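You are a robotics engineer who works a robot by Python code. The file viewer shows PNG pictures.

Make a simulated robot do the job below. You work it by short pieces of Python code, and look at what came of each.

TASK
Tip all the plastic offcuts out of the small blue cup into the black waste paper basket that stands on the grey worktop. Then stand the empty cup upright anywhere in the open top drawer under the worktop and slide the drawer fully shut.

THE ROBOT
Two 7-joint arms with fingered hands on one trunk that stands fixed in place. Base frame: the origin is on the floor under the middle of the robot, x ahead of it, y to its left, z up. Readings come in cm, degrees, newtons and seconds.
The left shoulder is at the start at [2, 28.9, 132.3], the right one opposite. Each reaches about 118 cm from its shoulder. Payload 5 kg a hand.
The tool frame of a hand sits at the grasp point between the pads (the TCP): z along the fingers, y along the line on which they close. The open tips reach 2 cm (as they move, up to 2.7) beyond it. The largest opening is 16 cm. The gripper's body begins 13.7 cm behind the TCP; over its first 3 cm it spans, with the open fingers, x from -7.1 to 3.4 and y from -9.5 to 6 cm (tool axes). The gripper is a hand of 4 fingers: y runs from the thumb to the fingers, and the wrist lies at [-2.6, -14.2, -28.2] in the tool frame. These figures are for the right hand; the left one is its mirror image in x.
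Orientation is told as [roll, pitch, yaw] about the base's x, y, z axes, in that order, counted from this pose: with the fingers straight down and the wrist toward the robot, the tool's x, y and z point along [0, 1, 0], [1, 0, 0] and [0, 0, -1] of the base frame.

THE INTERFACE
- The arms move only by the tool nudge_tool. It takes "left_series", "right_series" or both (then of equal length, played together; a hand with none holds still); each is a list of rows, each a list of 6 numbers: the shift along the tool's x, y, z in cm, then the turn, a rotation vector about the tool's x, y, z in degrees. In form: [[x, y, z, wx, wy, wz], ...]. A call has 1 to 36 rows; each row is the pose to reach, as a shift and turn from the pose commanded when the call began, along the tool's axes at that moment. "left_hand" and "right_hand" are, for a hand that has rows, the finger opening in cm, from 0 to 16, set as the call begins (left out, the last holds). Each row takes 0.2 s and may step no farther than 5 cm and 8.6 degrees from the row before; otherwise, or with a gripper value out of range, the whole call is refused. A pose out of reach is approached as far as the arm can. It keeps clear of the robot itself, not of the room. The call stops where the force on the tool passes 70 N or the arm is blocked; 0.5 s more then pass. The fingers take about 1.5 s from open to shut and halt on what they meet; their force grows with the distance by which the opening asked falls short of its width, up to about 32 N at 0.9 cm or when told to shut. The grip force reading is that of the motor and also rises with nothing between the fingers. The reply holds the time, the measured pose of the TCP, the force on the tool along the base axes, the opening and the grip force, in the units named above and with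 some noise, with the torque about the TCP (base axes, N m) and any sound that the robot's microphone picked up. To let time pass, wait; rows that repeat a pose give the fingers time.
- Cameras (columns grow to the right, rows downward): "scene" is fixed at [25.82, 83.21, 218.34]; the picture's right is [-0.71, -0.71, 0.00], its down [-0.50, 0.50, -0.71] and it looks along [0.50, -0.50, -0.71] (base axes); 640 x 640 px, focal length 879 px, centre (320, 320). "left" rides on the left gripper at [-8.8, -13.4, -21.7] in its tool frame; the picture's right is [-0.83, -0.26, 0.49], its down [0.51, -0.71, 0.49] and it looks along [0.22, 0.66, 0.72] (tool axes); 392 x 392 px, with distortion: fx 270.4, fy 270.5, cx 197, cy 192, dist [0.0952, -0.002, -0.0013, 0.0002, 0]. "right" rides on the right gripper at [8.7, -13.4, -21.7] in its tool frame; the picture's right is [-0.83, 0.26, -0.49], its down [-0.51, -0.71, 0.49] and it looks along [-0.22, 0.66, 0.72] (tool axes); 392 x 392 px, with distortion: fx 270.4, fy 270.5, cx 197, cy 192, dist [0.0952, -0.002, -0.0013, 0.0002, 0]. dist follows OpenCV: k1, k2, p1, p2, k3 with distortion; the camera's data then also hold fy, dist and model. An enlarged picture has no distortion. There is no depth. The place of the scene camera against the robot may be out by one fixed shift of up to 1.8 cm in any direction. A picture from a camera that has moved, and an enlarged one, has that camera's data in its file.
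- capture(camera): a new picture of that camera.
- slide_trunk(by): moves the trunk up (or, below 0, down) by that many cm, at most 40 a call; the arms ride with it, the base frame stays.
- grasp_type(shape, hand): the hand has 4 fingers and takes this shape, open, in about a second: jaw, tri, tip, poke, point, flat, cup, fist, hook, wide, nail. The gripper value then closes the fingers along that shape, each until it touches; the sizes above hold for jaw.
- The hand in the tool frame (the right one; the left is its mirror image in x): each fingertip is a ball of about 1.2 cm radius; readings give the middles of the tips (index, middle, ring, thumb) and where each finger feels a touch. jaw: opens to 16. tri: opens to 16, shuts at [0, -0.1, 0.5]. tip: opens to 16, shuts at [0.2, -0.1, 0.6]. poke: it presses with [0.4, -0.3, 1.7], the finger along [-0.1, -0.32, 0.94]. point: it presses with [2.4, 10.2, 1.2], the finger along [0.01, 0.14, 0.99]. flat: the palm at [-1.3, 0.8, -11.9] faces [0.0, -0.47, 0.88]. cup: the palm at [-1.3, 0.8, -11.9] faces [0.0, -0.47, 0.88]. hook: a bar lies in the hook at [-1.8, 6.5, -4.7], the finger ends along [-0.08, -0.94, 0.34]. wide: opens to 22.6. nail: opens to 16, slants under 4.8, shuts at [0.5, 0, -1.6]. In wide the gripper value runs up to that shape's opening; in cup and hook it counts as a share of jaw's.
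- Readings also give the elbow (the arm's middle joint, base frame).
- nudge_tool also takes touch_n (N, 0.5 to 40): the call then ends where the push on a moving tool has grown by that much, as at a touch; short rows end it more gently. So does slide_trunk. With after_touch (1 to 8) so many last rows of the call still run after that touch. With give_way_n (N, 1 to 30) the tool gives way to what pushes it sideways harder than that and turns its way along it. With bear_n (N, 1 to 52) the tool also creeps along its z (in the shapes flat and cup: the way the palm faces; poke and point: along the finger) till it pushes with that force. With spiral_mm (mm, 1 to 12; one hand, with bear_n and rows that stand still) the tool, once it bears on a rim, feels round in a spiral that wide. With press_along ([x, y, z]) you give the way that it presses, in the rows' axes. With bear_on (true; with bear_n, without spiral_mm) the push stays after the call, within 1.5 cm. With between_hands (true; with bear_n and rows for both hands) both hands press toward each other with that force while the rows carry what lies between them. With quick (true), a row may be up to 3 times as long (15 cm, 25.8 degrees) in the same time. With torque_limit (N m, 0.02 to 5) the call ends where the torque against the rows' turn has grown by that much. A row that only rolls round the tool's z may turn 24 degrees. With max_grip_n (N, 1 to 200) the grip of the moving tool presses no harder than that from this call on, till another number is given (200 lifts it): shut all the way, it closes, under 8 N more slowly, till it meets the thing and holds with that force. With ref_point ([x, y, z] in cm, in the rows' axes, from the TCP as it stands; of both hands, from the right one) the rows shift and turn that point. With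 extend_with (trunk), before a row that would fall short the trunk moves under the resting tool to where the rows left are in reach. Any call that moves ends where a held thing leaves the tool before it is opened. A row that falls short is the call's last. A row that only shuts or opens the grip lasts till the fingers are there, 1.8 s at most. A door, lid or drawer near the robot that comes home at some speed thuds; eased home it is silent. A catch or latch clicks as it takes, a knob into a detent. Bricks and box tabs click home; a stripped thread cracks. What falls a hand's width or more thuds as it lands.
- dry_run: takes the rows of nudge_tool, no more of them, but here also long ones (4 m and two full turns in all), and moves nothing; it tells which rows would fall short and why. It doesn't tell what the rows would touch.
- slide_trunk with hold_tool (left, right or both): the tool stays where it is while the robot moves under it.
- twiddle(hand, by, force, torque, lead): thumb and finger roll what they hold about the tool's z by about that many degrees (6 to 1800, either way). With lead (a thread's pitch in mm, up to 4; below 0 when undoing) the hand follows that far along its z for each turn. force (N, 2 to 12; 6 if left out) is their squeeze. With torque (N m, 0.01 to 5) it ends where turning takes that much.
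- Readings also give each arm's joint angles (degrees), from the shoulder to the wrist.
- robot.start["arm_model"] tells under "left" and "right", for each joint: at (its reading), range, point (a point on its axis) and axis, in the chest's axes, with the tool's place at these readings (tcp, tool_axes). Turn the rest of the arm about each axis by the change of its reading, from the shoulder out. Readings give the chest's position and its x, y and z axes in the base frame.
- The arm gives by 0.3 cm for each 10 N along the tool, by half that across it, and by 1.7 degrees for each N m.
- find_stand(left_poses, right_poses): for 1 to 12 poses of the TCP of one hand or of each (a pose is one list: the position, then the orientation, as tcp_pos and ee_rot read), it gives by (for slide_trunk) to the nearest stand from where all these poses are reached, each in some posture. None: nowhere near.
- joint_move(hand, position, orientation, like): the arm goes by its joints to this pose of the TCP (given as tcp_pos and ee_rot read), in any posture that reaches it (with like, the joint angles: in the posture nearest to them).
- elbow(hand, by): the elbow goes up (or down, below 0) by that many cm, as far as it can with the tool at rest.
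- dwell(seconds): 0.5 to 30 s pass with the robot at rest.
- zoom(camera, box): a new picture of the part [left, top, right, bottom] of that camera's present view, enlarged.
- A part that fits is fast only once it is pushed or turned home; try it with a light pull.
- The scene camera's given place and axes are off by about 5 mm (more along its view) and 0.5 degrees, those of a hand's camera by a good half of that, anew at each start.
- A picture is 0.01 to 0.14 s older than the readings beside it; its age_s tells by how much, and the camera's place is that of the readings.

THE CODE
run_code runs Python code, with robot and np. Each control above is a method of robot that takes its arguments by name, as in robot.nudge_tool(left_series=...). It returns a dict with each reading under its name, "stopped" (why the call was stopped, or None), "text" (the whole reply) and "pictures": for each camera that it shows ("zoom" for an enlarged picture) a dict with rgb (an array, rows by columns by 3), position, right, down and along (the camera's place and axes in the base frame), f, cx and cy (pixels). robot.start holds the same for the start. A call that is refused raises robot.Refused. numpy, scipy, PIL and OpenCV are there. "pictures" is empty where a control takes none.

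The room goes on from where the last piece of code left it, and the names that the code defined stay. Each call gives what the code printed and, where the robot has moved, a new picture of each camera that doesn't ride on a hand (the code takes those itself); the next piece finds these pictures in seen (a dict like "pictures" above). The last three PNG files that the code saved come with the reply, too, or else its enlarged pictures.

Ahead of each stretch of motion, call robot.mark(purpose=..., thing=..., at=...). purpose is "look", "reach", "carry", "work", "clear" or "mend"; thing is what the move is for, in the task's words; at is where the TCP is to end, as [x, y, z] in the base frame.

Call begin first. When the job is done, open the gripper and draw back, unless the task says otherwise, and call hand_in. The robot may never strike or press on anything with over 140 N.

Request:
begin()

```text
The code runs in /workdir/runs/start0.
time: 0.0
left_tcp_pos: [70.43, 41.99, 146.91]
left_ee_rot: [-0.1, 0.1, 0.1]
left_wrist_force: [0.4, 0.6, -0.6]
left_torque: [0.02, 0.03, 0.02]
left_finger_gap: 15.98
left_finger_force: 0.1
left_shape: jaw
left_fingertips: [[-1.08, 9.09, 0.5], [1.88, 9.21, 0.58], [4.72, 9.32, 0.03], [-0.02, -9.26, 0.35]]
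left_joint angles: [168.6, 11.6, -5.9, 80.3, -4.1, -50.0, -10.0]
left_elbow: [14.34, 38.37, 174.42]
right_tcp_pos: [83.04, -9.11, 156.14]
right_ee_rot: [0.0, 0.3, 0.0]
right_wrist_force: [0.0, -0.8, 0.9]
right_torque: [0.01, 0.0, 0.04]
right_finger_gap: 15.96
right_finger_force: 0.1
right_shape: jaw
right_fingertips: [[1.07, 9.17, 0.46], [-1.85, 9.15, 0.61], [-4.74, 9.24, -0.06], [-0.03, -9.35, 0.35]]
right_joint angles: [138.9, -8.6, 15.9, 21.5, -14.0, -80.6, 14.0]
right_elbow: [33.68, -21.29, 163.43]
trunk travel left (down, up): [-32.5, 36.5]
chest position: [1.17, 0.17, 132.23]
chest axes: [[1.0, -0.0002, -0.0077], [0.0002, 1.0, -0.002], [0.0077, 0.002, 1.0]]
at 0 s; pictures: scene
```

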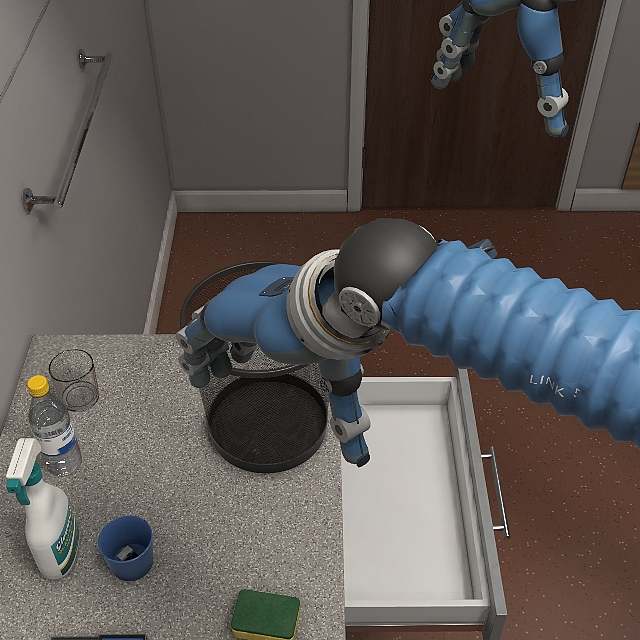

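```python
from PIL import Image
import json
print(robot.start.keys())
print(robot.start['arm_model'])
def save(p,name,scale=1):
    im=Image.fromarray(p['rgb'])
    if scale!=1: im=im.resize((int(im.width*scale),int(im.height*scale)),Image.LANCZOS)
    im.save(name)
P={}
for c in ['scene','left','right']:
    r=robot.capture(camera=c)
    p=r['pictures'][c]; P[c]=p
    print(c,{k:v for k,v in p.items() if k!='rgb'})
    save(p,c+'0.png',2)
```

```text
dict_keys(['stopped', 'text', 'time', 'left_tcp_pos', 'left_ee_rot', 'left_wrist_force', 'left_torque', 'left_finger_gap', 'left_finger_force', 'left_shape', 'left_fingertips', 'left_joint angles', 'left_elbow', 'right_tcp_pos', 'right_ee_rot', 'right_wrist_force', 'right_torque', 'right_finger_gap', 'right_finger_force', 'right_shape', 'right_fingertips', 'right_joint angles', 'right_elbow', 'trunk travel left (down, up)', 'chest position', 'chest axes', 'pictures', 'arm_model'])
{'left': {'at': [168.56, 11.59, -5.91, 80.26, -4.09, -50.05, -10.02], 'range': [[-66.0, 170.0], [-23.0, 147.0], [-147.0, 147.0], [2.0, 144.0], [-164.0, 164.0], [-115.0, 115.0], [-172.0, 172.0]], 'point': [[0.97, 20.56, 0.14], [0.97, 28.65, 0.16], [3.48, 31.32, 13.06], [12.7, 37.9, 42.45], [25.85, 40.28, 45.28], [53.64, 44.03, 44.04], [57.01, 44.04, 39.69]], 'axis': [[0.0, -1.0, -0.002], [-0.9816, -0.0004, 0.1908], [-0.1869, -0.199, -0.962], [-0.1392, 0.9747, -0.1746], [-0.9901, -0.1335, 0.0441], [0.1374, -0.985, 0.104], [-0.6131, -0.0022, 0.79]], 'slides': [False, False, False, False, False, False, False], 'tcp': [68.28, 41.47, 16.04], 'tool_axes': [[0.0001, 1.0, 0.0028], [0.9999, -0.0001, 0.0142], [0.0142, 0.0028, -0.9999]]}, 'right': {'at': [138.92, -8.59, 15.88, 21.51, -13.95, -80.61, 13.97], 'range': [[-66.0, 170.0], [-23.0, 147.0], [-147.0,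 147.0], [2.0, 144.0], [-164.0, 164.0], [-115.0, 115.0], [-172.0, 172.0]], 'point': [[0.98, -21.08, 0.06], [0.98, -29.17, 0.04], [9.61, -27.18, 10.11], [32.21, -21.61, 31.34], [42.08, -19.17, 40.45], [66.14, -12.51, 53.29], [69.5, -12.49, 48.94]], 'axis': [[0.0, -1.0, -0.002], [0.7588, 0.0013, -0.6513], [0.644, 0.1479, 0.7506], [-0.3012, 0.9509, 0.071], [0.857, 0.2372, 0.4575], [0.1914, -0.9708, 0.1448], [0.6119, 0.0027, -0.791]], 'slides': [False, False, False, False, False, False, False], 'tcp': [80.74, -9.78, 25.29], 'tool_axes': [[-0.0005, 1.0, 0.003], [0.9999, 0.0005, 0.0126], [0.0126, 0.003, -0.9999]]}}
scene {'position': array([ 25.82,  83.21, 218.34]), 'right': array([-0.7074, -0.7068,  0.    ]), 'down': array([-0.4986,  0.4991, -0.7087]), 'along': array([ 0.5009, -0.5014, -0.7055]), 'f': 879.2, 'cx': 320.0, 'cy': 320.0, 'age_s': 0.028}
left {'position': array([ 57.29,  33.19, 168.77]), 'right': array([-0.2597, -0.8344, -0.4861]), 'down': array([-0.7096,  0.5063, -0.49  ]), 'along': array([ 0.655 ,  0.2177, -0.7236]), 'f': 270.4, 'cx': 197.0, 'cy': 192.0, 'fy': 270.5, 'dist': array([ 0.0952, -0.002 , -0.0013,  0.0002,  0.    ]), 'model': 'radial', 'age_s': 0.032}
right {'position': array([ 69.91,  -0.51, 177.91]), 'right': array([ 0.2598, -0.8339,  0.487 ]), 'down': array([-0.7104, -0.5067, -0.4885]), 'along': array([ 0.6541, -0.2191, -0.724 ]), 'f': 270.4, 'cx': 197.0, 'cy': 192.0, 'fy': 270.5, 'dist': array([ 0.0952, -0.002 , -0.0013,  0.0002,  0.    ]), 'model': 'radial', 'age_s': 0.027}
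at 0 s; pictures: scene0.png, left0.png, right0.png
```

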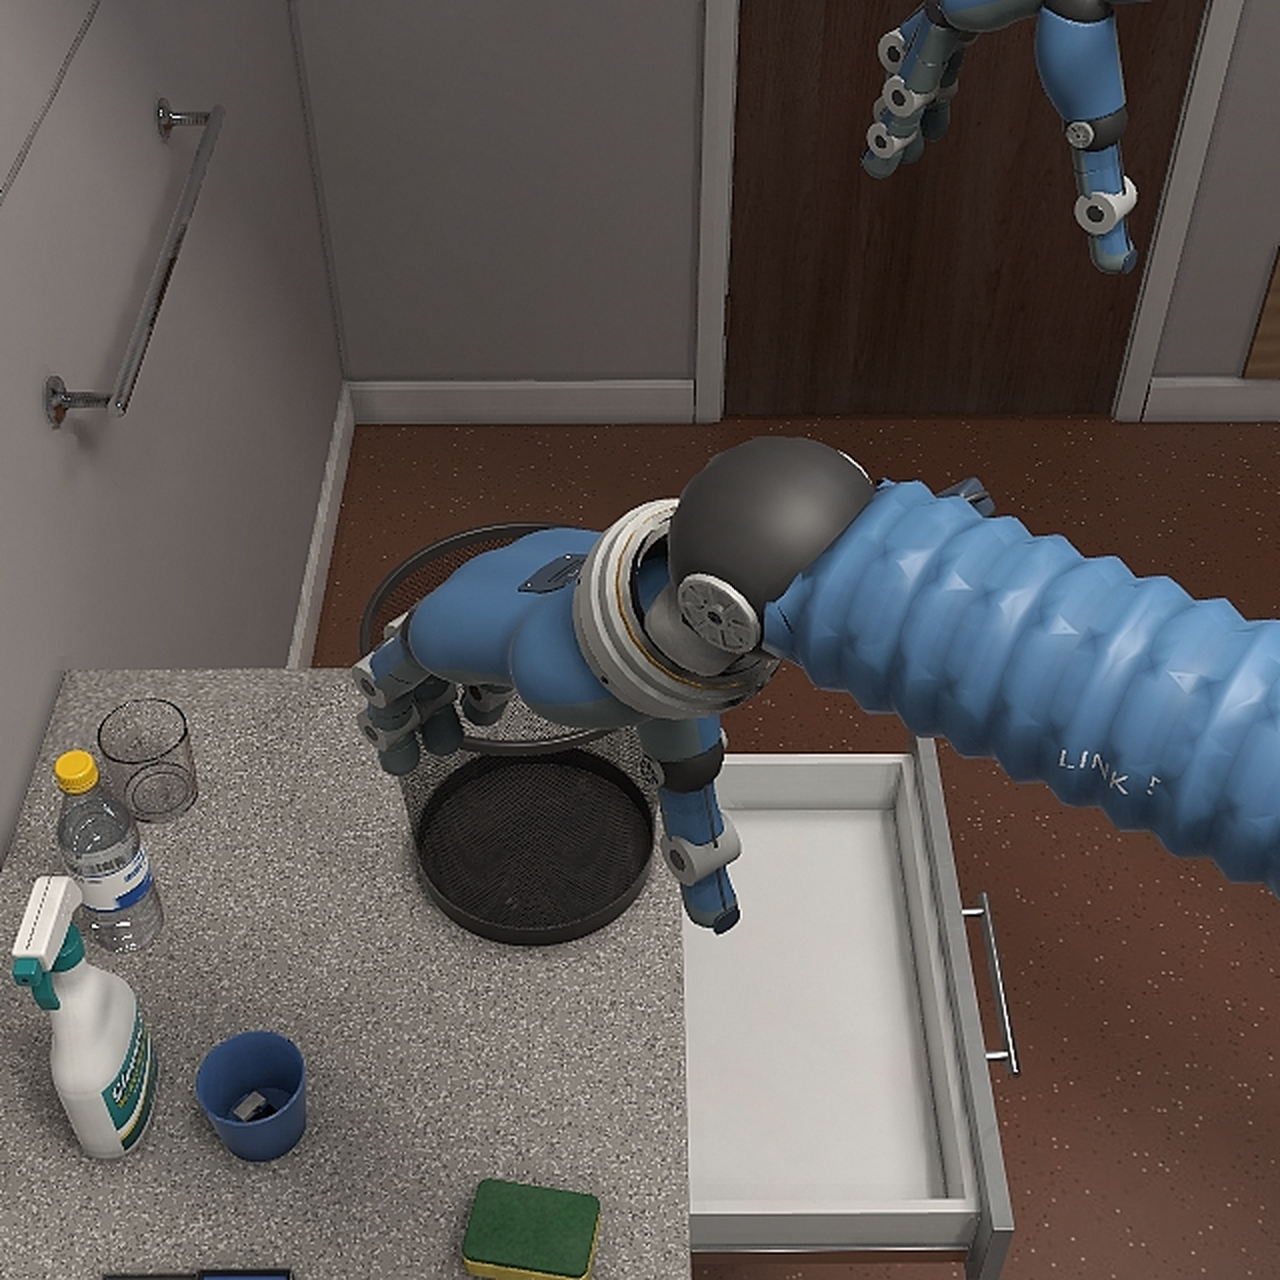

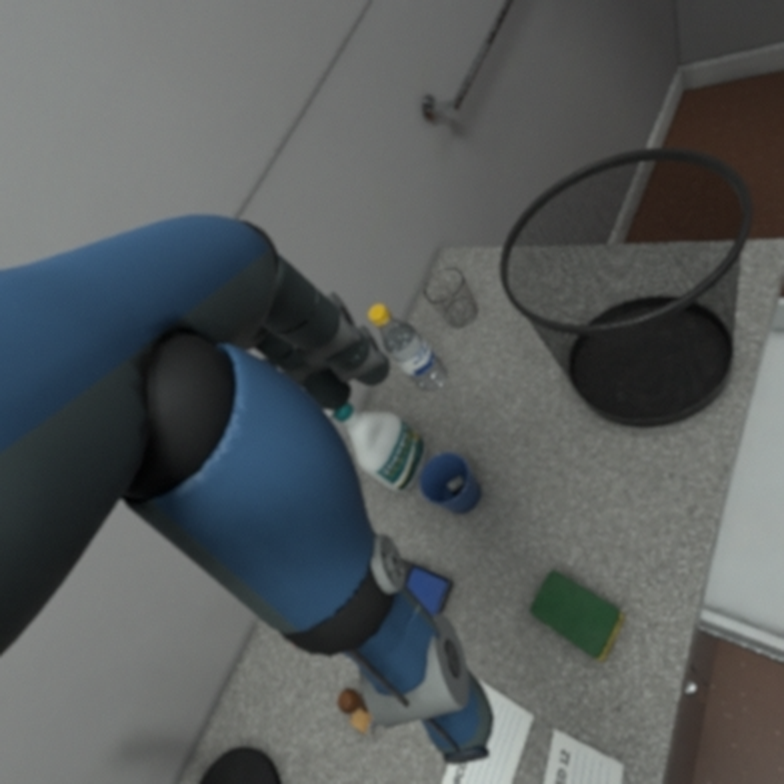

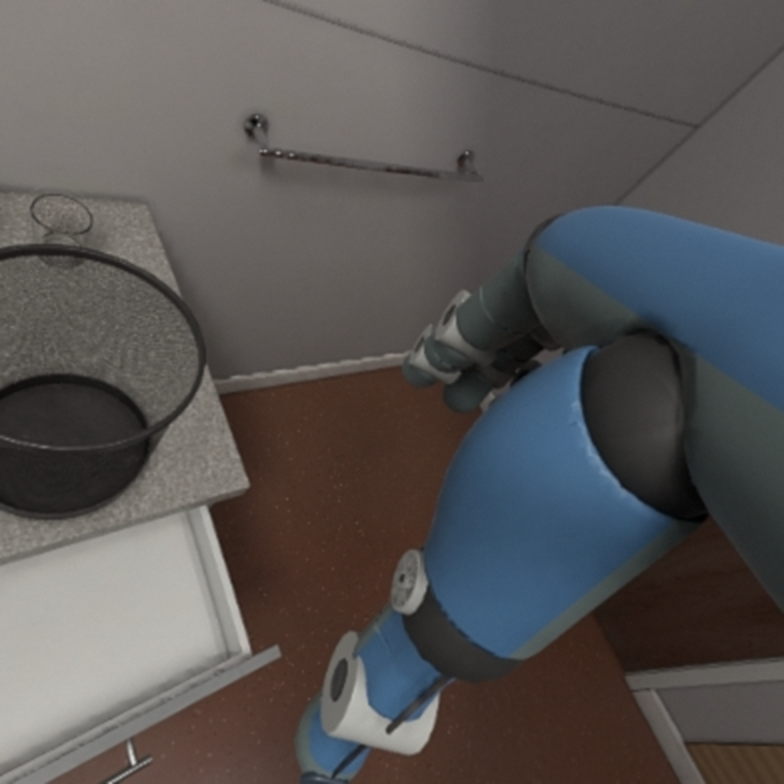

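```python
Z={}
def zoom(cam,box,name):
    r=robot.zoom(camera=cam,box=box); p=r['pictures']['zoom']; Z[name]=p
    save(p,name+'.png'); print(name,p['rgb'].shape,{k:v for k,v in p.items() if k!='rgb'}); return p
zoom('scene',[70,490,180,600],'zs_cup')
zoom('left',[190,207,260,277],'zl_cup')
zoom('left',[240,65,392,217],'zl_basket')
```

```text
zs_cup (640, 640, 3) {'position': array([ 25.82,  83.21, 218.34]), 'right': array([-0.7074, -0.7068,  0.    ]), 'down': array([-0.4986,  0.4991, -0.7087]), 'along': array([ 0.5009, -0.5014, -0.7055]), 'f': 5115.3, 'cx': 1454.5, 'cy': -989.1, 'age_s': 0.028}
zl_cup (392, 392, 3) {'position': array([ 57.29,  33.19, 168.77]), 'right': array([-0.2597, -0.8344, -0.4861]), 'down': array([-0.7096,  0.5063, -0.49  ]), 'along': array([ 0.655 ,  0.2177, -0.7236]), 'f': 1521.7, 'cx': 39.4, 'cy': -83.3, 'age_s': 0.032}
zl_basket (392, 392, 3) {'position': array([ 57.29,  33.19, 168.77]), 'right': array([-0.2597, -0.8344, -0.4861]), 'down': array([-0.7096,  0.5063, -0.49  ]), 'along': array([ 0.655 ,  0.2177, -0.7236]), 'f': 711.6, 'cx': -104.8, 'cy': 326.3, 'age_s': 0.032}
at 0 s; pictures: zs_cup.png, zl_cup.png, zl_basket.png
```

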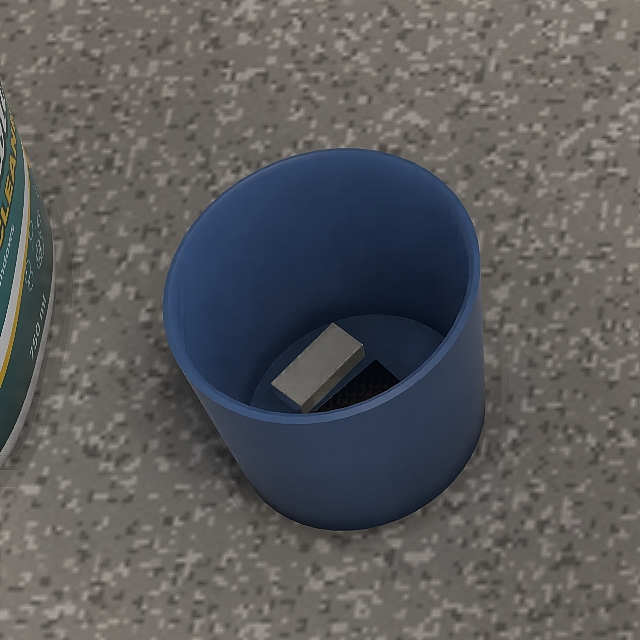

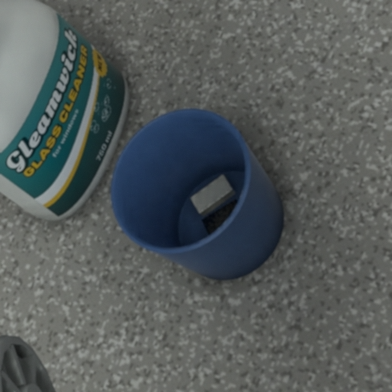

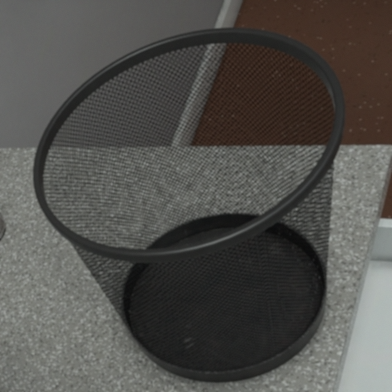

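```python
zoom('scene',[330,340,530,540],'zs_dr1')
zoom('scene',[330,440,530,640],'zs_dr2')
zoom('right',[0,220,172,392],'zr_dr')
```

```text
zs_dr1 (640, 640, 3) {'position': array([ 25.82,  83.21, 218.34]), 'right': array([-0.7074, -0.7068,  0.    ]), 'down': array([-0.4986,  0.4991, -0.7087]), 'along': array([ 0.5009, -0.5014, -0.7055]), 'f': 2813.4, 'cx': -32.0, 'cy': -64.0, 'age_s': 0.028}
zs_dr2 (640, 640, 3) {'position': array([ 25.82,  83.21, 218.34]), 'right': array([-0.7074, -0.7068,  0.    ]), 'down': array([-0.4986,  0.4991, -0.7087]), 'along': array([ 0.5009, -0.5014, -0.7055]), 'f': 2813.4, 'cx': -32.0, 'cy': -384.0, 'age_s': 0.028}
zr_dr (392, 392, 3) {'position': array([ 69.91,  -0.51, 177.91]), 'right': array([ 0.2598, -0.8339,  0.487 ]), 'down': array([-0.7104, -0.5067, -0.4885]), 'along': array([ 0.6541, -0.2191, -0.724 ]), 'f': 644.4, 'cx': 448.9, 'cy': -64.1, 'age_s': 0.027}
at 0 s; pictures: zs_dr1.png, zs_dr2.png, zr_dr.png
```

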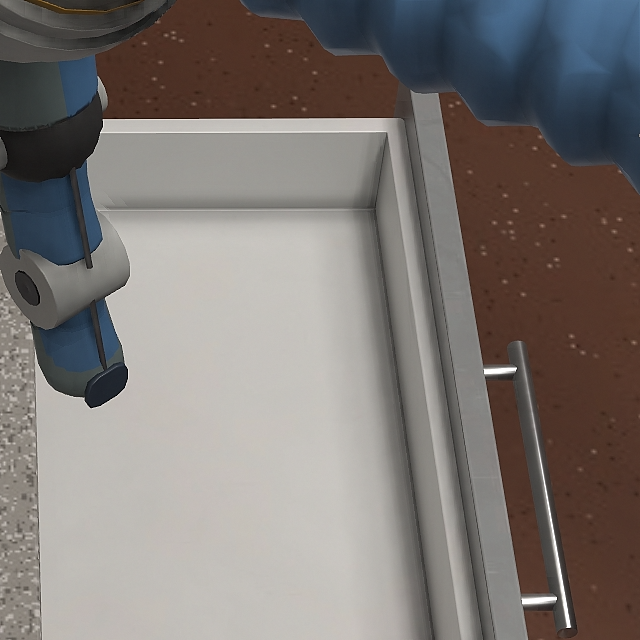

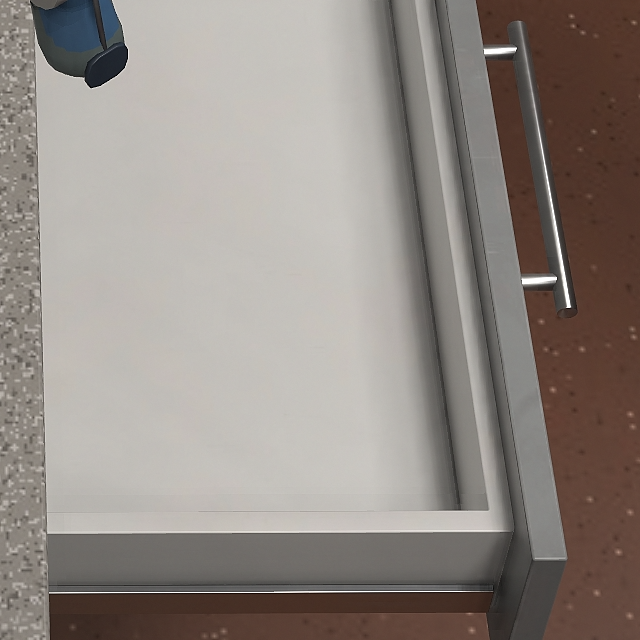

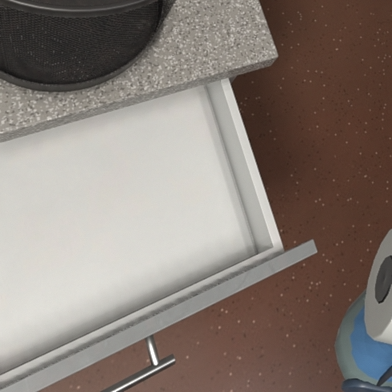

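```python
zoom('right',[0,85,180,265],'zr_basket')
zoom('left',[200,200,392,392],'zl_near')
zoom('scene',[160,240,400,480],'zs_basket')
```

```text
zr_basket (392, 392, 3) {'position': array([ 69.91,  -0.51, 177.91]), 'right': array([ 0.2598, -0.8339,  0.487 ]), 'down': array([-0.7104, -0.5067, -0.4885]), 'along': array([ 0.6541, -0.2191, -0.724 ]), 'f': 596.4, 'cx': 422.1, 'cy': 232.0, 'age_s': 0.027}
zl_near (392, 392, 3) {'position': array([ 57.29,  33.19, 168.77]), 'right': array([-0.2597, -0.8344, -0.4861]), 'down': array([-0.7096,  0.5063, -0.49  ]), 'along': array([ 0.655 ,  0.2177, -0.7236]), 'f': 576.9, 'cx': -6.1, 'cy': -16.6, 'age_s': 0.032}
zs_basket (640, 640, 3) {'position': array([ 25.82,  83.21, 218.34]), 'right': array([-0.7074, -0.7068,  0.    ]), 'down': array([-0.4986,  0.4991, -0.7087]), 'along': array([ 0.5009, -0.5014, -0.7055]), 'f': 2344.5, 'cx': 426.7, 'cy': 213.3, 'age_s': 0.028}
at 0 s; pictures: zr_basket.png, zl_near.png, zs_basket.png
```

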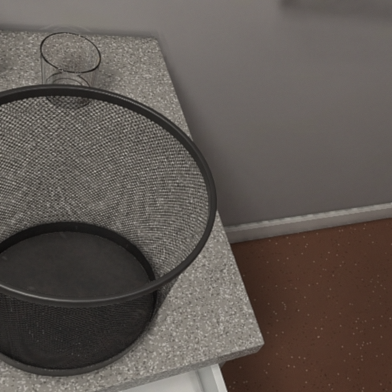

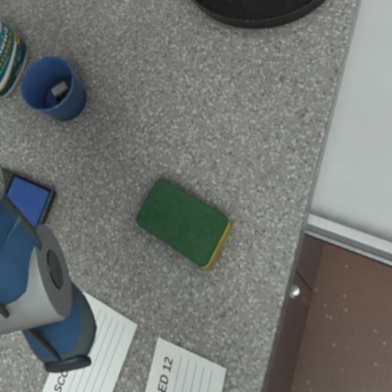

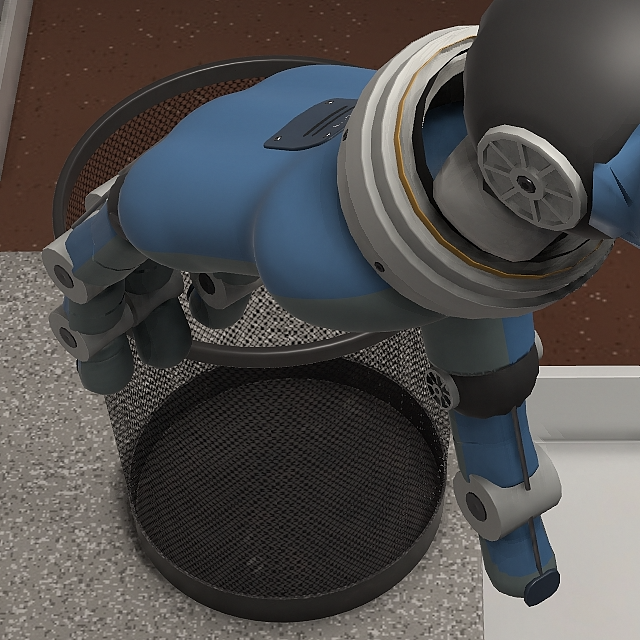

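```python
import cv2
def ray(p,u,v):
    x=(u-p['cx'])/p['f']; y=(v-p['cy'])/p.get('fy',p['f'])
    if 'dist' in p:
        K=np.array([[p['f'],0,p['cx']],[0,p['fy'],p['cy']],[0,0,1]])
        x,y=cv2.undistortPoints(np.array([[[u,v]]],float),K,p['dist'])[0,0]
    d=p['along']+x*p['right']+y*p['down']
    return np.array(p['position'],float),d/np.linalg.norm(d)
def tri(*obs):
    A=np.zeros((3,3));b=np.zeros(3);R=[ray(*o) for o in obs]
    for o,d in R:
        M=np.eye(3)-np.outer(d,d);A+=M;b+=M@o
    X=np.linalg.solve(A,b)
    return X.round(2),[round(float(np.linalg.norm(np.cross(X-o,d))),2) for o,d in R]
def onz(p,u,v,z):
    o,d=ray(p,u,v);return (o+d*(z-o[2])/d[2]).round(2)
def proj(p,X):
    X=np.atleast_2d(X)-p['position']
    x=X@p['right']/(X@p['along']);y=X@p['down']/(X@p['along'])
    if 'dist' in p:
        k1,k2,p1,p2,k3=p['dist'];r2=x*x+y*y;c=1+k1*r2+k2*r2*r2
        x,y=x*c+2*p1*x*y+p2*(r2+2*x*x),y*c+p1*(r2+2*y*y)+2*p2*x*y
    return np.stack([p['cx']+p['f']*x,p['cy']+p.get('fy',p['f'])*y],-1)
S,L,Rr=P['scene'],P['left'],P['right']
print('back corner',tri((S,32.5,335),(L,221,123),(Rr,74.5,102)))
print('handle end',tri((Z['zs_dr1'],516,345),(Z['zr_dr'],173,360)))
print('handle post',tri((Z['zs_dr1'],520,372),(Z['zr_dr'],156,367)))
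print('inner corner top',tri((Z['zs_dr1'],387,132),(Z['zr_dr'],272,248)))
print('inner corner floor',tri((Z['zs_dr1'],375,208),(Z['zr_dr'],256,251)))
print('offcut',tri((Z['zs_cup'],333,323),(Z['zl_cup'],222,175)))
print('offcut',tri((Z['zs_cup'],271,385),(Z['zl_cup'],191,198)))
print('bottle cap',tri((S,38,383),(L,189.5,156)))
print('sponge',tri((S,241,590),(Z['zl_near'],162,179)),tri((S,299,597),(Z['zl_near'],230,220)))
```

```text
back corner (array([158.12,  35.34,  88.2 ]), [0.76, 0.63, 0.14])
handle end (array([ 76.32, -16.07,  76.92]), [0.39, 0.39])
handle post (array([ 74.99, -14.59,  76.85]), [0.29, 0.29])
inner corner top (array([ 91.45, -21.37,  80.44]), [0.3, 0.3])
inner corner floor (array([ 91.58, -21.05,  73.04]), [0.01, 0.01])
offcut (array([102.56,  51.62,  90.18]), [0.4, 0.4])
offcut (array([102.32,  53.97,  89.96]), [0.4, 0.4])
bottle cap (array([125.06,  48.92, 110.46]), [0.41, 0.41])
sponge (array([82.53, 44.11, 91.45]), [0.16, 0.16]) (array([74.75, 38.87, 92.47]), [0.04, 0.04])
at 0 s; pictures: none, as the robot has not moved
```

```python
from scipy.optimize import least_squares
def fitcircle(obs,x0,fixz=None):
    def res(x):
        z=x[2] if fixz is None else fixz
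        out=[]
        for p,pts in obs:
            for u,v in pts:
                o,d=ray(p,u,v);X=o+d*(z-o[2])/d[2]
                out.append(np.hypot(X[0]-x[0],X[1]-x[1])-x[3])
        return out
    r=least_squares(res,x0);return r.x.round(2),np.abs(r.fun).max().round(2)
cs=[(163,315),(176,254),(215,199),(280,160),(345,149),(400,158),(450,189),(474,226),(481,270),(470,320),(430,375),(380,406),(300,424),(230,411),(185,372)]
cl=[(110,197),(118,163),(143,127),(190,109),(228,120),(246,145),(250,180),(240,212),(215,238),(175,253),(135,241),(117,220)]
print('cup rim',fitcircle([(Z['zs_cup'],cs),(Z['zl_cup'],cl)],[100,53,97,4]))
for z in (96,97,98,99): print(z,fitcircle([(Z['zs_cup'],cs)],[100,53,97,4],z),fitcircle([(Z['zl_cup'],cl)],[100,53,97,4],z))
bs=[(265,497),(300,521),(345,530),(400,518),(450,485),(478,443),(485,410)]
bl=[(205,276),(225,280),(250,272),(272,253),(283,225),(281,203)]
print('cup base',fitcircle([(Z['zs_cup'],bs),(Z['zl_cup'],bl)],[100,53,88,3]))
for z in (87,88,89): print(z,fitcircle([(Z['zs_cup'],bs)],[100,53,97,4],z),fitcircle([(Z['zl_cup'],bl)],[100,53,97,4],z))
rl=[(38,180),(60,119),(120,68),(180,42),(235,35),(290,47),(330,80),(339,115),(325,165),(280,213),(220,244),(150,257),(90,245),(52,215)]
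rr=[(0,98),(50,91),(100,96),(150,114),(190,146),(212,200),(200,245),(160,282),(100,301),(50,301),(0,289)]
rs=[(58,220),(70,170),(110,123),(170,85),(240,66),(300,62),(200,349),(260,357),(320,352),(370,336)]
print('basket rim',fitcircle([(Z['zl_basket'],rl),(Z['zr_basket'],rr),(Z['zs_basket'],rs)],[100,10,118,13]))
print('basket rim',fitcircle([(Z['zl_basket'],rl),(Z['zr_basket'],rr)],[100,10,118,13]))
bb_l=[(128,335),(160,368),(215,382),(270,370),(310,338),(326,300)]
bb_r=[(0,360),(30,372),(60,376),(100,368),(130,348),(152,316)]
bb_s=[(135,540),(180,594),(240,618),(290,622),(360,606),(415,566),(442,515)]
print('basket base',fitcircle([(Z['zl_basket'],bb_l),(Z['zr_basket'],bb_r),(Z['zs_basket'],bb_s)],[100,10,88,10]))
```

```text
cup rim (array([100.05,  52.62,  96.21,   4.26]), np.float64(0.52))
96 (array([99.81, 52.57, 96.86,  4.26]), np.float64(0.05)) (array([100.68,  52.66,  98.74,   4.29]), np.float64(0.09))
97 (array([99.2 , 52.82, 96.95,  4.22]), np.float64(0.05)) (array([100.08,  52.39,  97.  ,   4.23]), np.float64(0.09))
98 (array([ 98.6 ,  53.07, -52.12,   4.19]), np.float64(0.05)) (array([99.49, 52.12, 97.  ,  4.17]), np.float64(0.09))
99 (array([97.99, 53.32, 96.99,  4.15]), np.float64(0.05)) (array([ 98.89,  51.86, 101.81,   4.11]), np.float64(0.09))
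cup base (array([100.06,  52.62,  88.72,   3.25]), np.float64(0.56))
87 (array([100.84,  52.11,  97.  ,   3.43]), np.float64(0.02)) (array([101.7 ,  53.17,  94.67,   3.49]), np.float64(0.04))
88 (array([100.27,  52.34,  97.28,   3.41]), np.float64(0.02)) (array([101.16,  52.93,  97.  ,   3.45]), np.float64(0.03))
89 (array([99.7 , 52.58, 97.  ,  3.38]), np.float64(0.02)) (array([100.61,  52.68,  97.  ,   3.41]), np.float64(0.03))
basket rim (array([104.77,  17.59, 117.95,  12.81]), np.float64(0.44))
basket rim (array([104.63,  17.53, 118.28,  12.75]), np.float64(0.49))
basket base (array([105.2 ,  17.75,  89.23,  11.06]), np.float64(0.53))
at 0 s; pictures: none, as the robot has not moved
```

```python
def ortho(p,z,x0,x1,y0,y1,s):
    xs=np.arange(x1,x0,-1/s);ys=np.arange(y1,y0,-1/s)
    X,Y=np.meshgrid(xs,ys,indexing='ij')
    uv=proj(p,np.stack([X.ravel(),Y.ravel(),np.full(X.size,z)],-1)).reshape(*X.shape,2).astype(np.float32)
    return cv2.remap(p['rgb'],uv[...,0],uv[...,1],cv2.INTER_CUBIC)
def grid(im,x0,x1,y0,y1,s,step=10):
    im=im.copy()
    for x in range(int(np.ceil(x0/step)*step),int(x1),step):
        r=int((x1-x)*s);cv2.line(im,(0,r),(im.shape[1],r),(255,255,0),1);cv2.putText(im,str(x),(2,r-2),0,0.4,(255,0,0),1)
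    for y in range(int(np.ceil(y0/step)*step),int(y1),step):
        c=int((y1-y)*s);cv2.line(im,(c,0),(c,im.shape[0]),(255,255,0),1);cv2.putText(im,str(y),(c+2,12),0,0.4,(255,0,0),1)
    return im
B=(40,160,-40,100,7)
for n,p in P.items():
    Image.fromarray(grid(ortho(p,88.5,*B),*B)).save('o_'+n+'.png')
```

```text
at 0 s; pictures: o_scene.png, o_left.png, o_right.png
```

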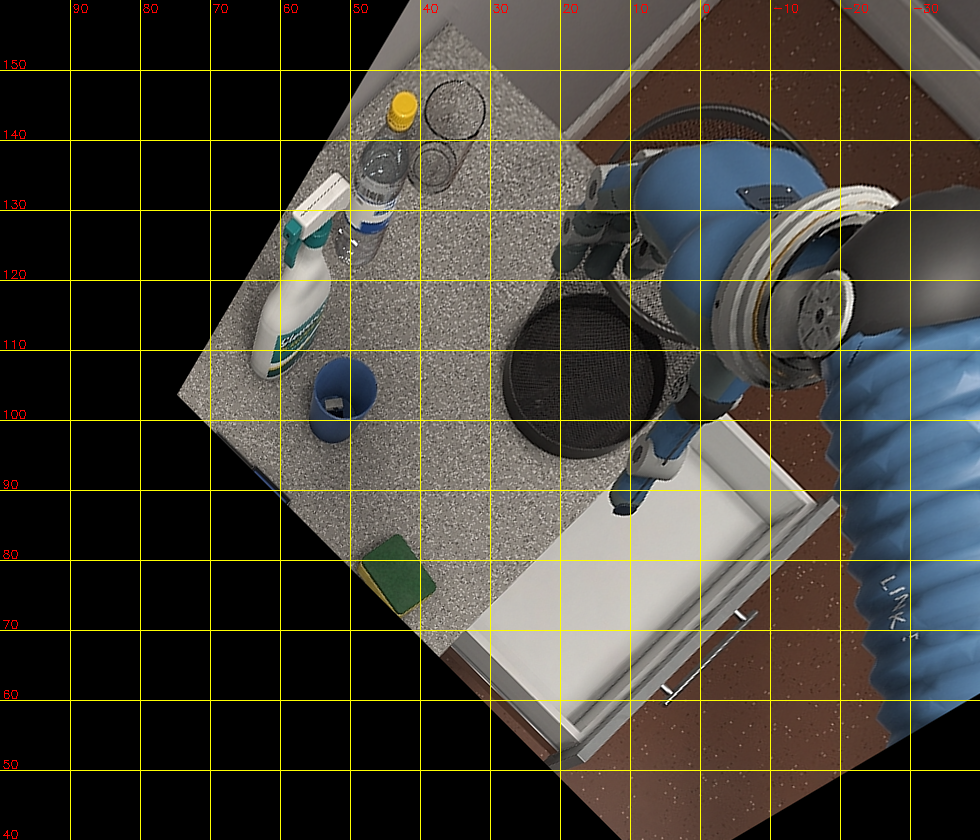

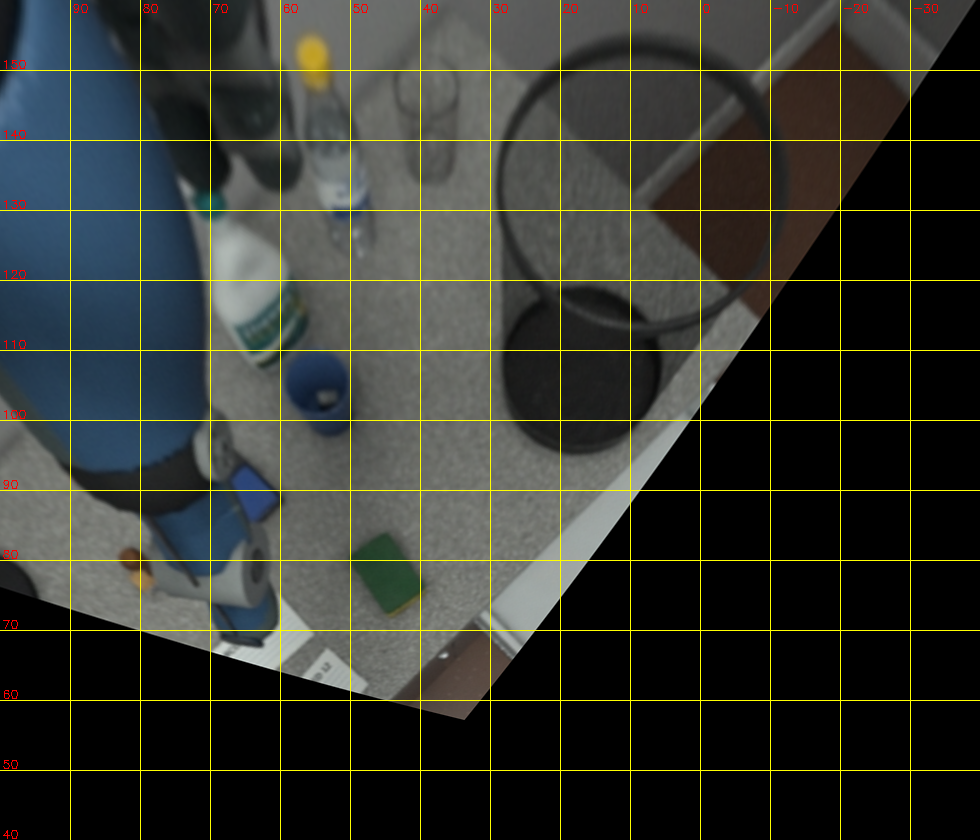

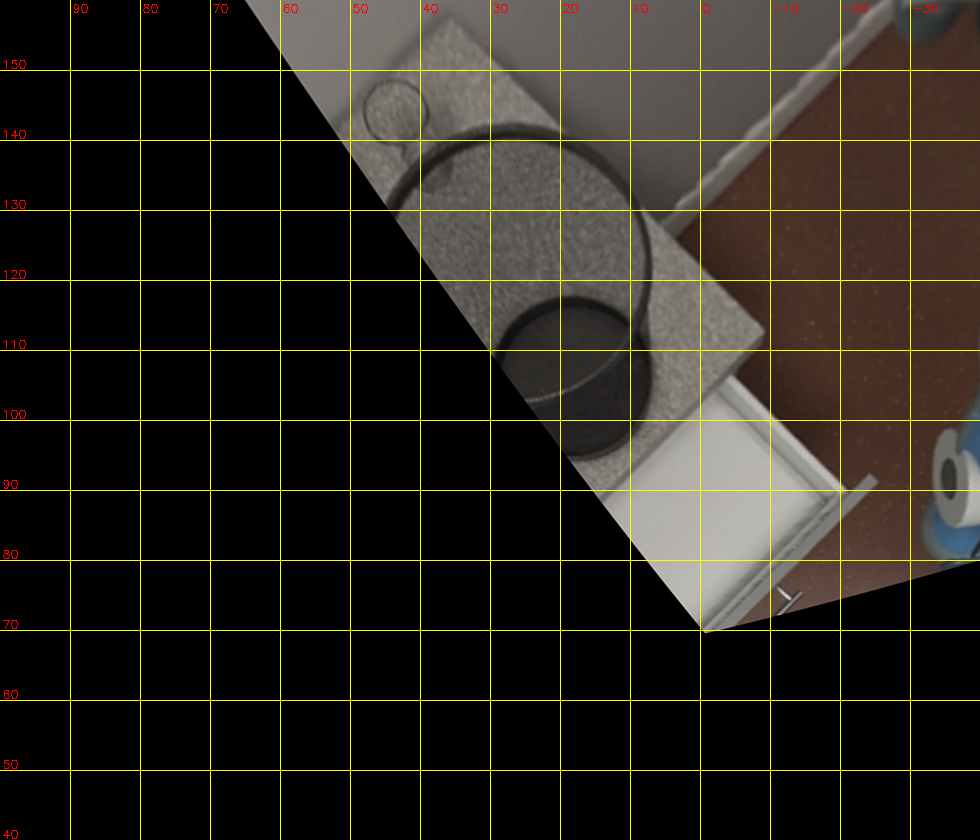

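```python
from scipy.spatial.transform import Rotation as Rot
def zoom_at(cam,p,X,half):
    u,v=proj(p,X)[0];H,W=p['rgb'].shape[:2]
    l=int(np.clip(u-half,0,W-2*half));t=int(np.clip(v-half,0,H-2*half))
    return robot.zoom(camera=cam,box=[l,t,l+2*half,t+2*half])['pictures']['zoom']
def gray(im,s1=1.2,s2=6):
    g=cv2.cvtColor(im,cv2.COLOR_RGB2GRAY).astype(np.float32)
    return cv2.GaussianBlur(g,(0,0),s1)-cv2.GaussianBlur(g,(0,0),s2)
def match(pa,pb,x,y,z=88.5,h=2.5,m=3,s=12):
    a=gray(ortho(pa,z,x-h+1e-6,x+h,y-h+1e-6,y+h,s),1.8,8)
    b=gray(ortho(pb,z,x-h-m+1e-6,x+h+m,y-h-m+1e-6,y+h+m,s),1.8,8)
    c=cv2.matchTemplate(b,a,cv2.TM_CCOEFF_NORMED);i,j=np.unravel_index(c.argmax(),c.shape)
    return np.array([x+m-i/s,y+m-j/s,z]),float(c.max())
M=[]
for (x,y,cams) in [(90,50,'sl'),(100,40,'sl'),(88,30,'sl'),(115,42,'sl'),(76,32,'sl'),(125,33,'sl'),(140,28,'sl'),(90,40,'sl'),(148,32,'sr'),(112,-2,'lr'),(93,58,'sl'),(86,21,'sl'),(120,4,'lr'),(147,30,'lr'),(92,15,'lr')]:
    nm={'s':'scene','l':'left','r':'right'};a,b=nm[cams[0]],nm[cams[1]]
    X=np.array([x,y,88.5])
    pa=zoom_at(a,P[a],X,54 if a=='scene' else 33);pb=zoom_at(b,P[b],X,33)
    Y,sc=match(pa,pb,x,y)
    print(x,y,cams,(Y-X).round(2),round(sc,2))
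    if sc>0.45: M.append((a,X,b,Y))
```

```text
90 50 sl [0.75 0.33 0.  ] 0.95
100 40 sl [0.83 0.17 0.  ] 0.96
88 30 sl [0.58 0.17 0.  ] 0.97
115 42 sl [1.   0.08 0.  ] 0.97
76 32 sl [0.5  0.25 0.  ] 0.86
125 33 sl [ 1.08 -0.08  0.  ] 0.96
140 28 sl [ 1.33 -0.25  0.  ] 0.24
90 40 sl [0.67 0.25 0.  ] 0.95
148 32 sr [0.92 0.17 0.  ] 0.49
112 -2 lr [-0.58  0.    0.  ] 0.48
93 58 sl [0.83 0.42 0.  ] 0.84
86 21 sl [0.5  0.08 0.  ] 0.75
120 4 lr [-0.5   0.08  0.  ] 0.45
147 30 lr [-0.58  0.33  0.  ] 0.96
92 15 lr [ 0.83 -2.75  0.  ] 0.32
at 0 s; pictures: 041_zoom.png, 042_zoom.png, 043_zoom.png
```

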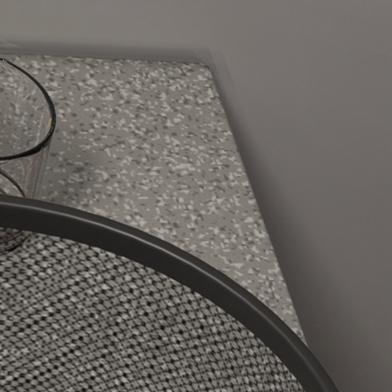

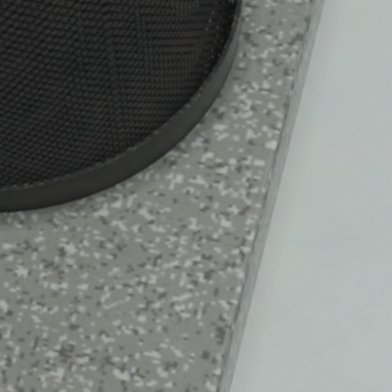

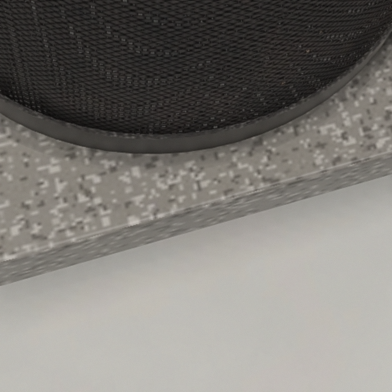

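```python
def corr(p,c):
    q=dict(p);Rm=Rot.from_rotvec(np.radians(c[3:])).as_matrix()
    q['position']=p['position']+c[:3]
    for k in('right','down','along'): q[k]=Rm@p[k]
    return q
names=['scene','left','right']
obs=[(a,proj(P[a],X)[0],b,proj(P[b],Y)[0]) for a,X,b,Y in M]
extra=[('scene','zs_dr1',(387,132),'right','zr_dr',(272,248)),('scene','zs_dr1',(375,208),'right','zr_dr',(256,251)),('scene','zs_cup',(333,323),'left','zl_cup',(222,175))]
def res(x):
    C={n:x[6*i:6*i+6] for i,n in enumerate(names)};z=x[18];out=[]
    for a,ua,b,ub in obs:
        o,d=ray(corr(P[a],C[a]),*ua);A=o+d*(z-o[2])/d[2]
        o,d=ray(corr(P[b],C[b]),*ub);Bq=o+d*(z-o[2])/d[2]
        out+=list((A-Bq)[:2]/0.07)
    for a,za,ua,b,zb,ub in extra:
        o1,d1=ray(corr(Z[za],C[a]),*ua);o2,d2=ray(corr(Z[zb],C[b]),*ub);n=np.cross(d1,d2);n/=np.linalg.norm(n)
        out.append((o1-o2)@n/0.2)
    out+=list(C['scene'][:3]/0.9)+list(C['scene'][3:]/0.35)
    for n in names[1:]: out+=list(C[n][:3]/0.2)+list(C[n][3:]/0.2)
    return out
r=least_squares(res,np.r_[np.zeros(18),88.5]);print(r.x.round(2),np.abs(r.fun).max())
print('sd',np.sqrt(np.diag(np.linalg.inv(r.jac.T@r.jac))).round(2))
C={n:r.x[6*i:6*i+6] for i,n in enumerate(names)};ZT=r.x[18]
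Zc={k:corr(v,C[{'s':'scene','l':'left','r':'right'}[k[1]]]) for k,v in Z.items()}
Pc={k:corr(v,C[k]) for k,v in P.items()}
print('cup rim',fitcircle([(Zc['zs_cup'],cs),(Zc['zl_cup'],cl)],[100,53,97,4]))
print('cup base',fitcircle([(Zc['zs_cup'],bs),(Zc['zl_cup'],bl)],[100,53,88,3]))
print('basket rim',fitcircle([(Zc['zl_basket'],rl),(Zc['zr_basket'],rr),(Zc['zs_basket'],rs)],[100,10,118,13]))
print('basket base',fitcircle([(Zc['zl_basket'],bb_l),(Zc['zr_basket'],bb_r),(Zc['zs_basket'],bb_s)],[100,10,88,10]))
print('handle end',tri((Zc['zs_dr1'],516,345),(Zc['zr_dr'],173,360)))
print('handle post',tri((Zc['zs_dr1'],520,372),(Zc['zr_dr'],156,367)))
print('inner corner top',tri((Zc['zs_dr1'],387,132),(Zc['zr_dr'],272,248)))
print('inner corner floor',tri((Zc['zs_dr1'],375,208),(Zc['zr_dr'],256,251)))
U=np.array([1,1,0])/2**.5;V=np.array([1,-1,0])/2**.5
def uv(X): return np.array([X@U,X@V,X[2]]).round(2)
print('edge',uv(onz(Zc['zs_dr2'],34,20,ZT)),uv(onz(Zc['zs_dr2'],48,630,ZT)),uv(onz(Zc['zr_dr'],277,57,ZT)),uv(onz(Zc['zr_dr'],0,134,ZT)))
for z in (80,82,84,85,86):
    print(z,'front',uv(onz(Zc['zs_dr2'],532,559,z)),uv(onz(Zc['zs_dr2'],566,559,z)),uv(onz(Zc['zs_dr1'],439,94,z)),uv(onz(Zc['zr_dr'],313,239,z)),uv(onz(Zc['zr_dr'],318,252,z)))
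print('box',[uv(onz(Zc[n],*q,80.4)) for n,q in [('zs_dr2',(488,510)),('zs_dr2',(512,531)),('zs_dr2',(50,513)),('zs_dr1',(387,132))]])
print('handle',[uv(onz(Zc[n],*q,76.9)) for n,q in [('zs_dr2',(516,25)),('zs_dr2',(567,313))]])
```

```text
[-3.000e-01 -3.000e-02  6.000e-01  3.000e-02 -2.200e-01 -2.400e-01
 -2.500e-01 -1.100e-01  1.900e-01 -1.800e-01  9.000e-02  2.000e-02
  2.600e-01  1.100e-01 -2.200e-01 -7.000e-02  3.000e-02 -1.300e-01
  8.944e+01] 1.552695871407228
sd [0.42 0.64 0.58 0.19 0.15 0.14 0.17 0.19 0.18 0.14 0.13 0.13 0.17 0.19
 0.17 0.17 0.15 0.15 0.77]
cup rim (array([100.06,  52.21,  96.5 ,   4.27]), np.float64(0.08))
cup base (array([99.99, 52.23, 89.5 ,  3.39]), np.float64(0.04))
basket rim (array([104.56,  17.32, 118.45,  12.75]), np.float64(0.37))
basket base (array([104.86,  17.54,  90.19,  11.03]), np.float64(0.15))
handle end (array([ 76.25, -16.01,  77.84]), [0.2, 0.2])
handle post (array([ 74.95, -14.55,  77.73]), [0.11, 0.11])
inner corner top (array([ 91.15, -21.16,  81.73]), [0.16, 0.16])
inner corner floor (array([ 91.31, -20.88,  74.31]), [0.12, 0.12])
edge [73.05 57.11 89.44] [73.14 20.82 89.44] [72.85 85.83 89.44] [72.9  52.5  89.44]
80 front [47.43 29.03 80.  ] [45.65 29.02 80.  ] [45.47 84.32 80.  ] [48.05 85.7  80.  ] [46.17 85.77 80.  ]
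82 front [47.85 28.02 82.  ] [46.1  28.01 82.  ] [45.92 82.52 82.  ] [48.08 84.97 82.  ] [46.24 85.04 82.  ]
84 front [48.27 27.02 84.  ] [46.54 27.01 84.  ] [46.37 80.71 84.  ] [48.11 84.23 84.  ] [46.31 84.31 84.  ]
85 front [48.49 26.52 85.  ] [46.77 26.5  85.  ] [46.6  79.82 85.  ] [48.13 83.86 85.  ] [46.34 83.94 85.  ]
86 front [48.7  26.01 86.  ] [46.99 26.01 86.  ] [46.82 78.91 86.  ] [48.13 83.5  86.  ] [46.36 83.57 86.  ]
box [array([49.43, 31.6 , 80.4 ]), array([48.33, 30.4 , 80.4 ]), array([72.63, 31.57, 80.4 ]), array([49.36, 80.65, 80.4 ])]
handle [array([42.56, 65.99, 76.9 ]), array([42.57, 45.54, 76.9 ])]
at 0 s; pictures: none, as the robot has not moved
```

```python
from scipy.spatial.transform import Slerp, RotationSpline
from scipy.interpolate import CubicSpline, PchipInterpolator
R0=np.array([[0,1,0],[1,0,0],[0,0,-1.]]).T
def R_of(e): return Rot.from_euler('xyz',e,degrees=True).as_matrix()@R0
def e_of(R): return Rot.from_matrix(R@R0.T).as_euler('xyz',degrees=True)
def Rside(al,ps):
    a,p=np.radians([al,ps]);z=np.array([np.cos(a)*np.cos(p),np.cos(a)*np.sin(p),-np.sin(a)]);y=np.array([-np.sin(p),np.cos(p),0]);return np.stack([np.cross(y,z),y,z],1)
CMD={h:(np.array(robot.start[h+'_tcp_pos'],float),R_of(robot.start[h+'_ee_rot'])) for h in('left','right')}
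def rows_of(h,poses,base=None):
    p0,Rb=base or CMD[h]
    return [[*map(float,Rb.T@(p-p0)),*map(float,Rot.from_matrix(Rb.T@R).as_rotvec(degrees=True))] for p,R in poses]
def steps(h,poses,base=None):
    pp=[base or CMD[h]]+list(poses)
    return (round(max(np.linalg.norm(a[0]-b[0]) for a,b in zip(pp,pp[1:])),2),round(max(np.degrees(Rot.from_matrix(a[1].T@b[1]).magnitude()) for a,b in zip(pp,pp[1:])),2))
def ease(n,a=0.25,b=0.25):
    t=(np.arange(n*20)+.5)/(n*20);v=np.minimum(1,np.minimum(t/max(a,1e-6),(1-t)/max(b,1e-6)));s=np.cumsum(v);s/=s[-1];return s[19::20]
def path(keys,n,a=0.25,b=0.25,ts=None):
    ps=np.array([k[0] for k in keys],float);Rs=Rot.from_matrix(np.array([k[1] for k in keys]))
    if ts is None:
        d=[max(np.linalg.norm(ps[i+1]-ps[i])/5,np.degrees((Rs[i].inv()*Rs[i+1]).magnitude())/8.6) for i in range(len(keys)-1)]
        ts=np.r_[0,np.cumsum(d)]/np.sum(d)
    s=np.clip(ease(n,a,b),0,1)
    pf=PchipInterpolator(ts,ps);rf=RotationSpline(ts,Rs) if len(keys)>2 else Slerp(ts,Rs)
    return [(pf(t),rf(t).as_matrix()) for t in s]
def show(r,hs=('left',)):
    print('t',r['time'],'stopped',r['stopped'])
    for h in hs:
        print({k[len(h)+1:]:v for k,v in r.items() if k.startswith(h+'_')})
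    print({k:v for k,v in r.items() if not k.startswith(('left_','right_')) and k not in('text','pictures','time','stopped')})
AL=50
CUP=np.array([100.05,52.2,89.5])
Rg=Rside(AL,-8);pg=CUP+[0,0,5.0]-0.2*np.array([np.cos(np.radians(-8)),np.sin(np.radians(-8)),0])
pre=pg-13*Rg[:,2]
hT=np.array([0,0.613,0.79]);hT/=np.linalg.norm(hT);nT=np.array([0,-hT[2],hT[1]]);xT=np.array([1.,0,0])
def Rroll(head,pitch,th):
    hd,p,t=np.radians([head,pitch,th])
    h=np.array([np.cos(p)*np.cos(hd),np.cos(p)*np.sin(hd),-np.sin(p)]);dn=np.array([0,0,-1.])-h*(-h[2]);dn/=np.linalg.norm(dn)
    gT=np.cos(t)*xT+np.sin(t)*nT
    return np.stack([h,dn,np.cross(h,dn)],1)@np.stack([hT,gT,np.cross(hT,gT)],1).T
aT=Rg.T@np.array([0,0,1.])
print(pre,e_of(Rg),aT)
app=path([CMD['left'],(pre,Rg)],18)
print(steps('left',app))
test=app[2::3]+[(pg,Rg),(pg+[-1,-2,25],Rg),(np.array([100,30,130.]),Rroll(10,15,60)),(np.array([103,21,128.]),Rroll(-5,5,120)),(np.array([104,19,128.]),Rroll(-7,0,160)),(np.array([104,19,128.]),Rroll(-7,-3,198))]
print(robot.dry_run(left_series=rows_of('left',test))['text'])
for R in [t[1] for t in test[-4:]]: print((R@aT).round(2),np.degrees(np.arccos((R@aT)[2])).round(1))
print('spray',[onz(Pc['scene'],u,v,89.5) for u,v in [(44,575),(55,578),(68,572),(78,545)]], tri((Pc['scene'],32,475),(Pc['left'],172,206)))
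```

```text
[ 91.5770298   53.3907983  104.45857776] [-40.   0.  82.] [-0.64278761  0.         -0.76604444]
(np.float64(3.61), np.float64(6.63))
every row is in reach
left fingertips at the last pose, as now bent (base frame): [[109.3, 12.0, 125.4], [109.1, 11.0, 128.2], [108.4, 9.8, 130.8], [99.3, 26.7, 130.3]]
[-0.33 -0.39  0.86] 30.7
[-0.66 -0.74  0.14] 82.1
[-0.68 -0.58 -0.44] 116.3
[-0.59 -0.18 -0.79] 141.9
spray [array([108.31,  63.72,  89.5 ]), array([106.58,  62.76,  89.5 ]), array([105.99,  60.68,  89.5 ]), array([109.01,  56.7 ,  89.5 ])] (array([109.7 ,  59.23, 111.1 ]), [0.09, 0.09])
at 0 s; pictures: scene
```

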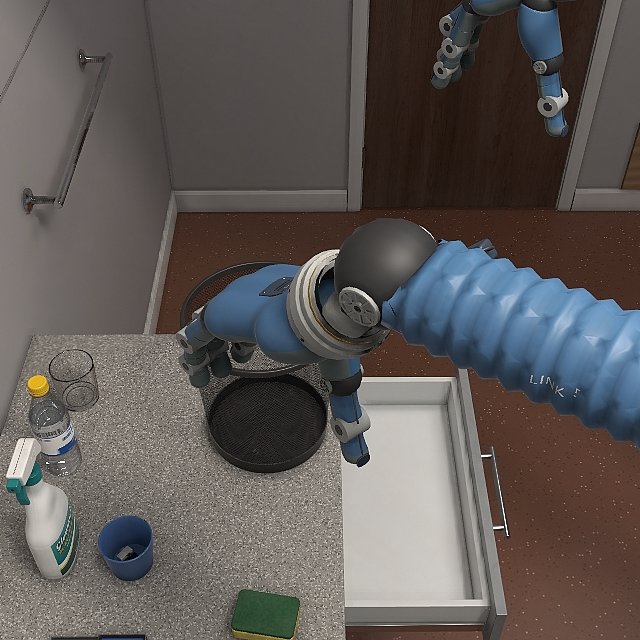

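```python
def go(left=None,right=None,**kw):
    a={}
    if left is not None: a['left_series']=rows_of('left',left)
    if right is not None: a['right_series']=rows_of('right',right)
    r=robot.nudge_tool(**a,**kw)
    for h,ps in(('left',left),('right',right)):
        if ps is not None:
            CMD[h]=(np.array(ps[-1][0],float),ps[-1][1]) if r['stopped'] is None else (np.array(r[h+'_tcp_pos'],float),R_of(r[h+'_ee_rot']))
    return r
robot.mark(purpose='reach',thing='small blue cup',at=[float(v) for v in pg.round(1)])
r=robot.grasp_type(shape='tri',hand='left');print(r['left_fingertips'])
app=path([CMD['left'],(pre,Rg)],16)
print(steps('left',app))
r=go(left=app,left_hand=12);show(r)
L1=robot.capture(camera='left')['pictures']['left'];save(L1,'l1.png',2)
L1z=zoom_at('left',L1,CUP+[0,0,4],60);save(L1z,'l1z.png',2)
```

```text
[[-1.51, 9.16, 0.5], [1.48, 9.26, 0.55], [4.57, -1.18, -8.43], [-0.02, -9.26, 0.35]]
(np.float64(4.06), np.float64(7.46))
t 5.6 stopped None
{'tcp_pos': [91.54, 53.4, 104.85], 'ee_rot': [-40.2, -0.1, 81.8], 'wrist_force': [0.9, 0.2, 0.5], 'torque': [-0.01, -0.01, 0.02], 'finger_gap': 11.86, 'finger_force': 0.1, 'shape': 'tri', 'fingertips': [[-1.46, 7.17, 0.71], [1.57, 7.22, 0.6], [4.48, -1.16, -8.72], [0.02, -7.29, 0.44]], 'joint angles': [119.1, -10.1, -30.4, 85.4, 47.8, 5.0, 51.3], 'elbow': [42.19, 22.89, 151.3]}
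{"left joints allow a turn about the tool's z of": [180.0, -100.0], 'trunk travel left (down, up)': [-32.5, 36.5], 'chest position': [1.2, 0.14, 132.18], 'chest axes': [[1.0, 0.0, -0.0091], [0.0, 1.0, -0.0016], [0.0091, 0.0016, 1.0]]}
at 6 s; pictures: scene, l1.png, l1z.png
```

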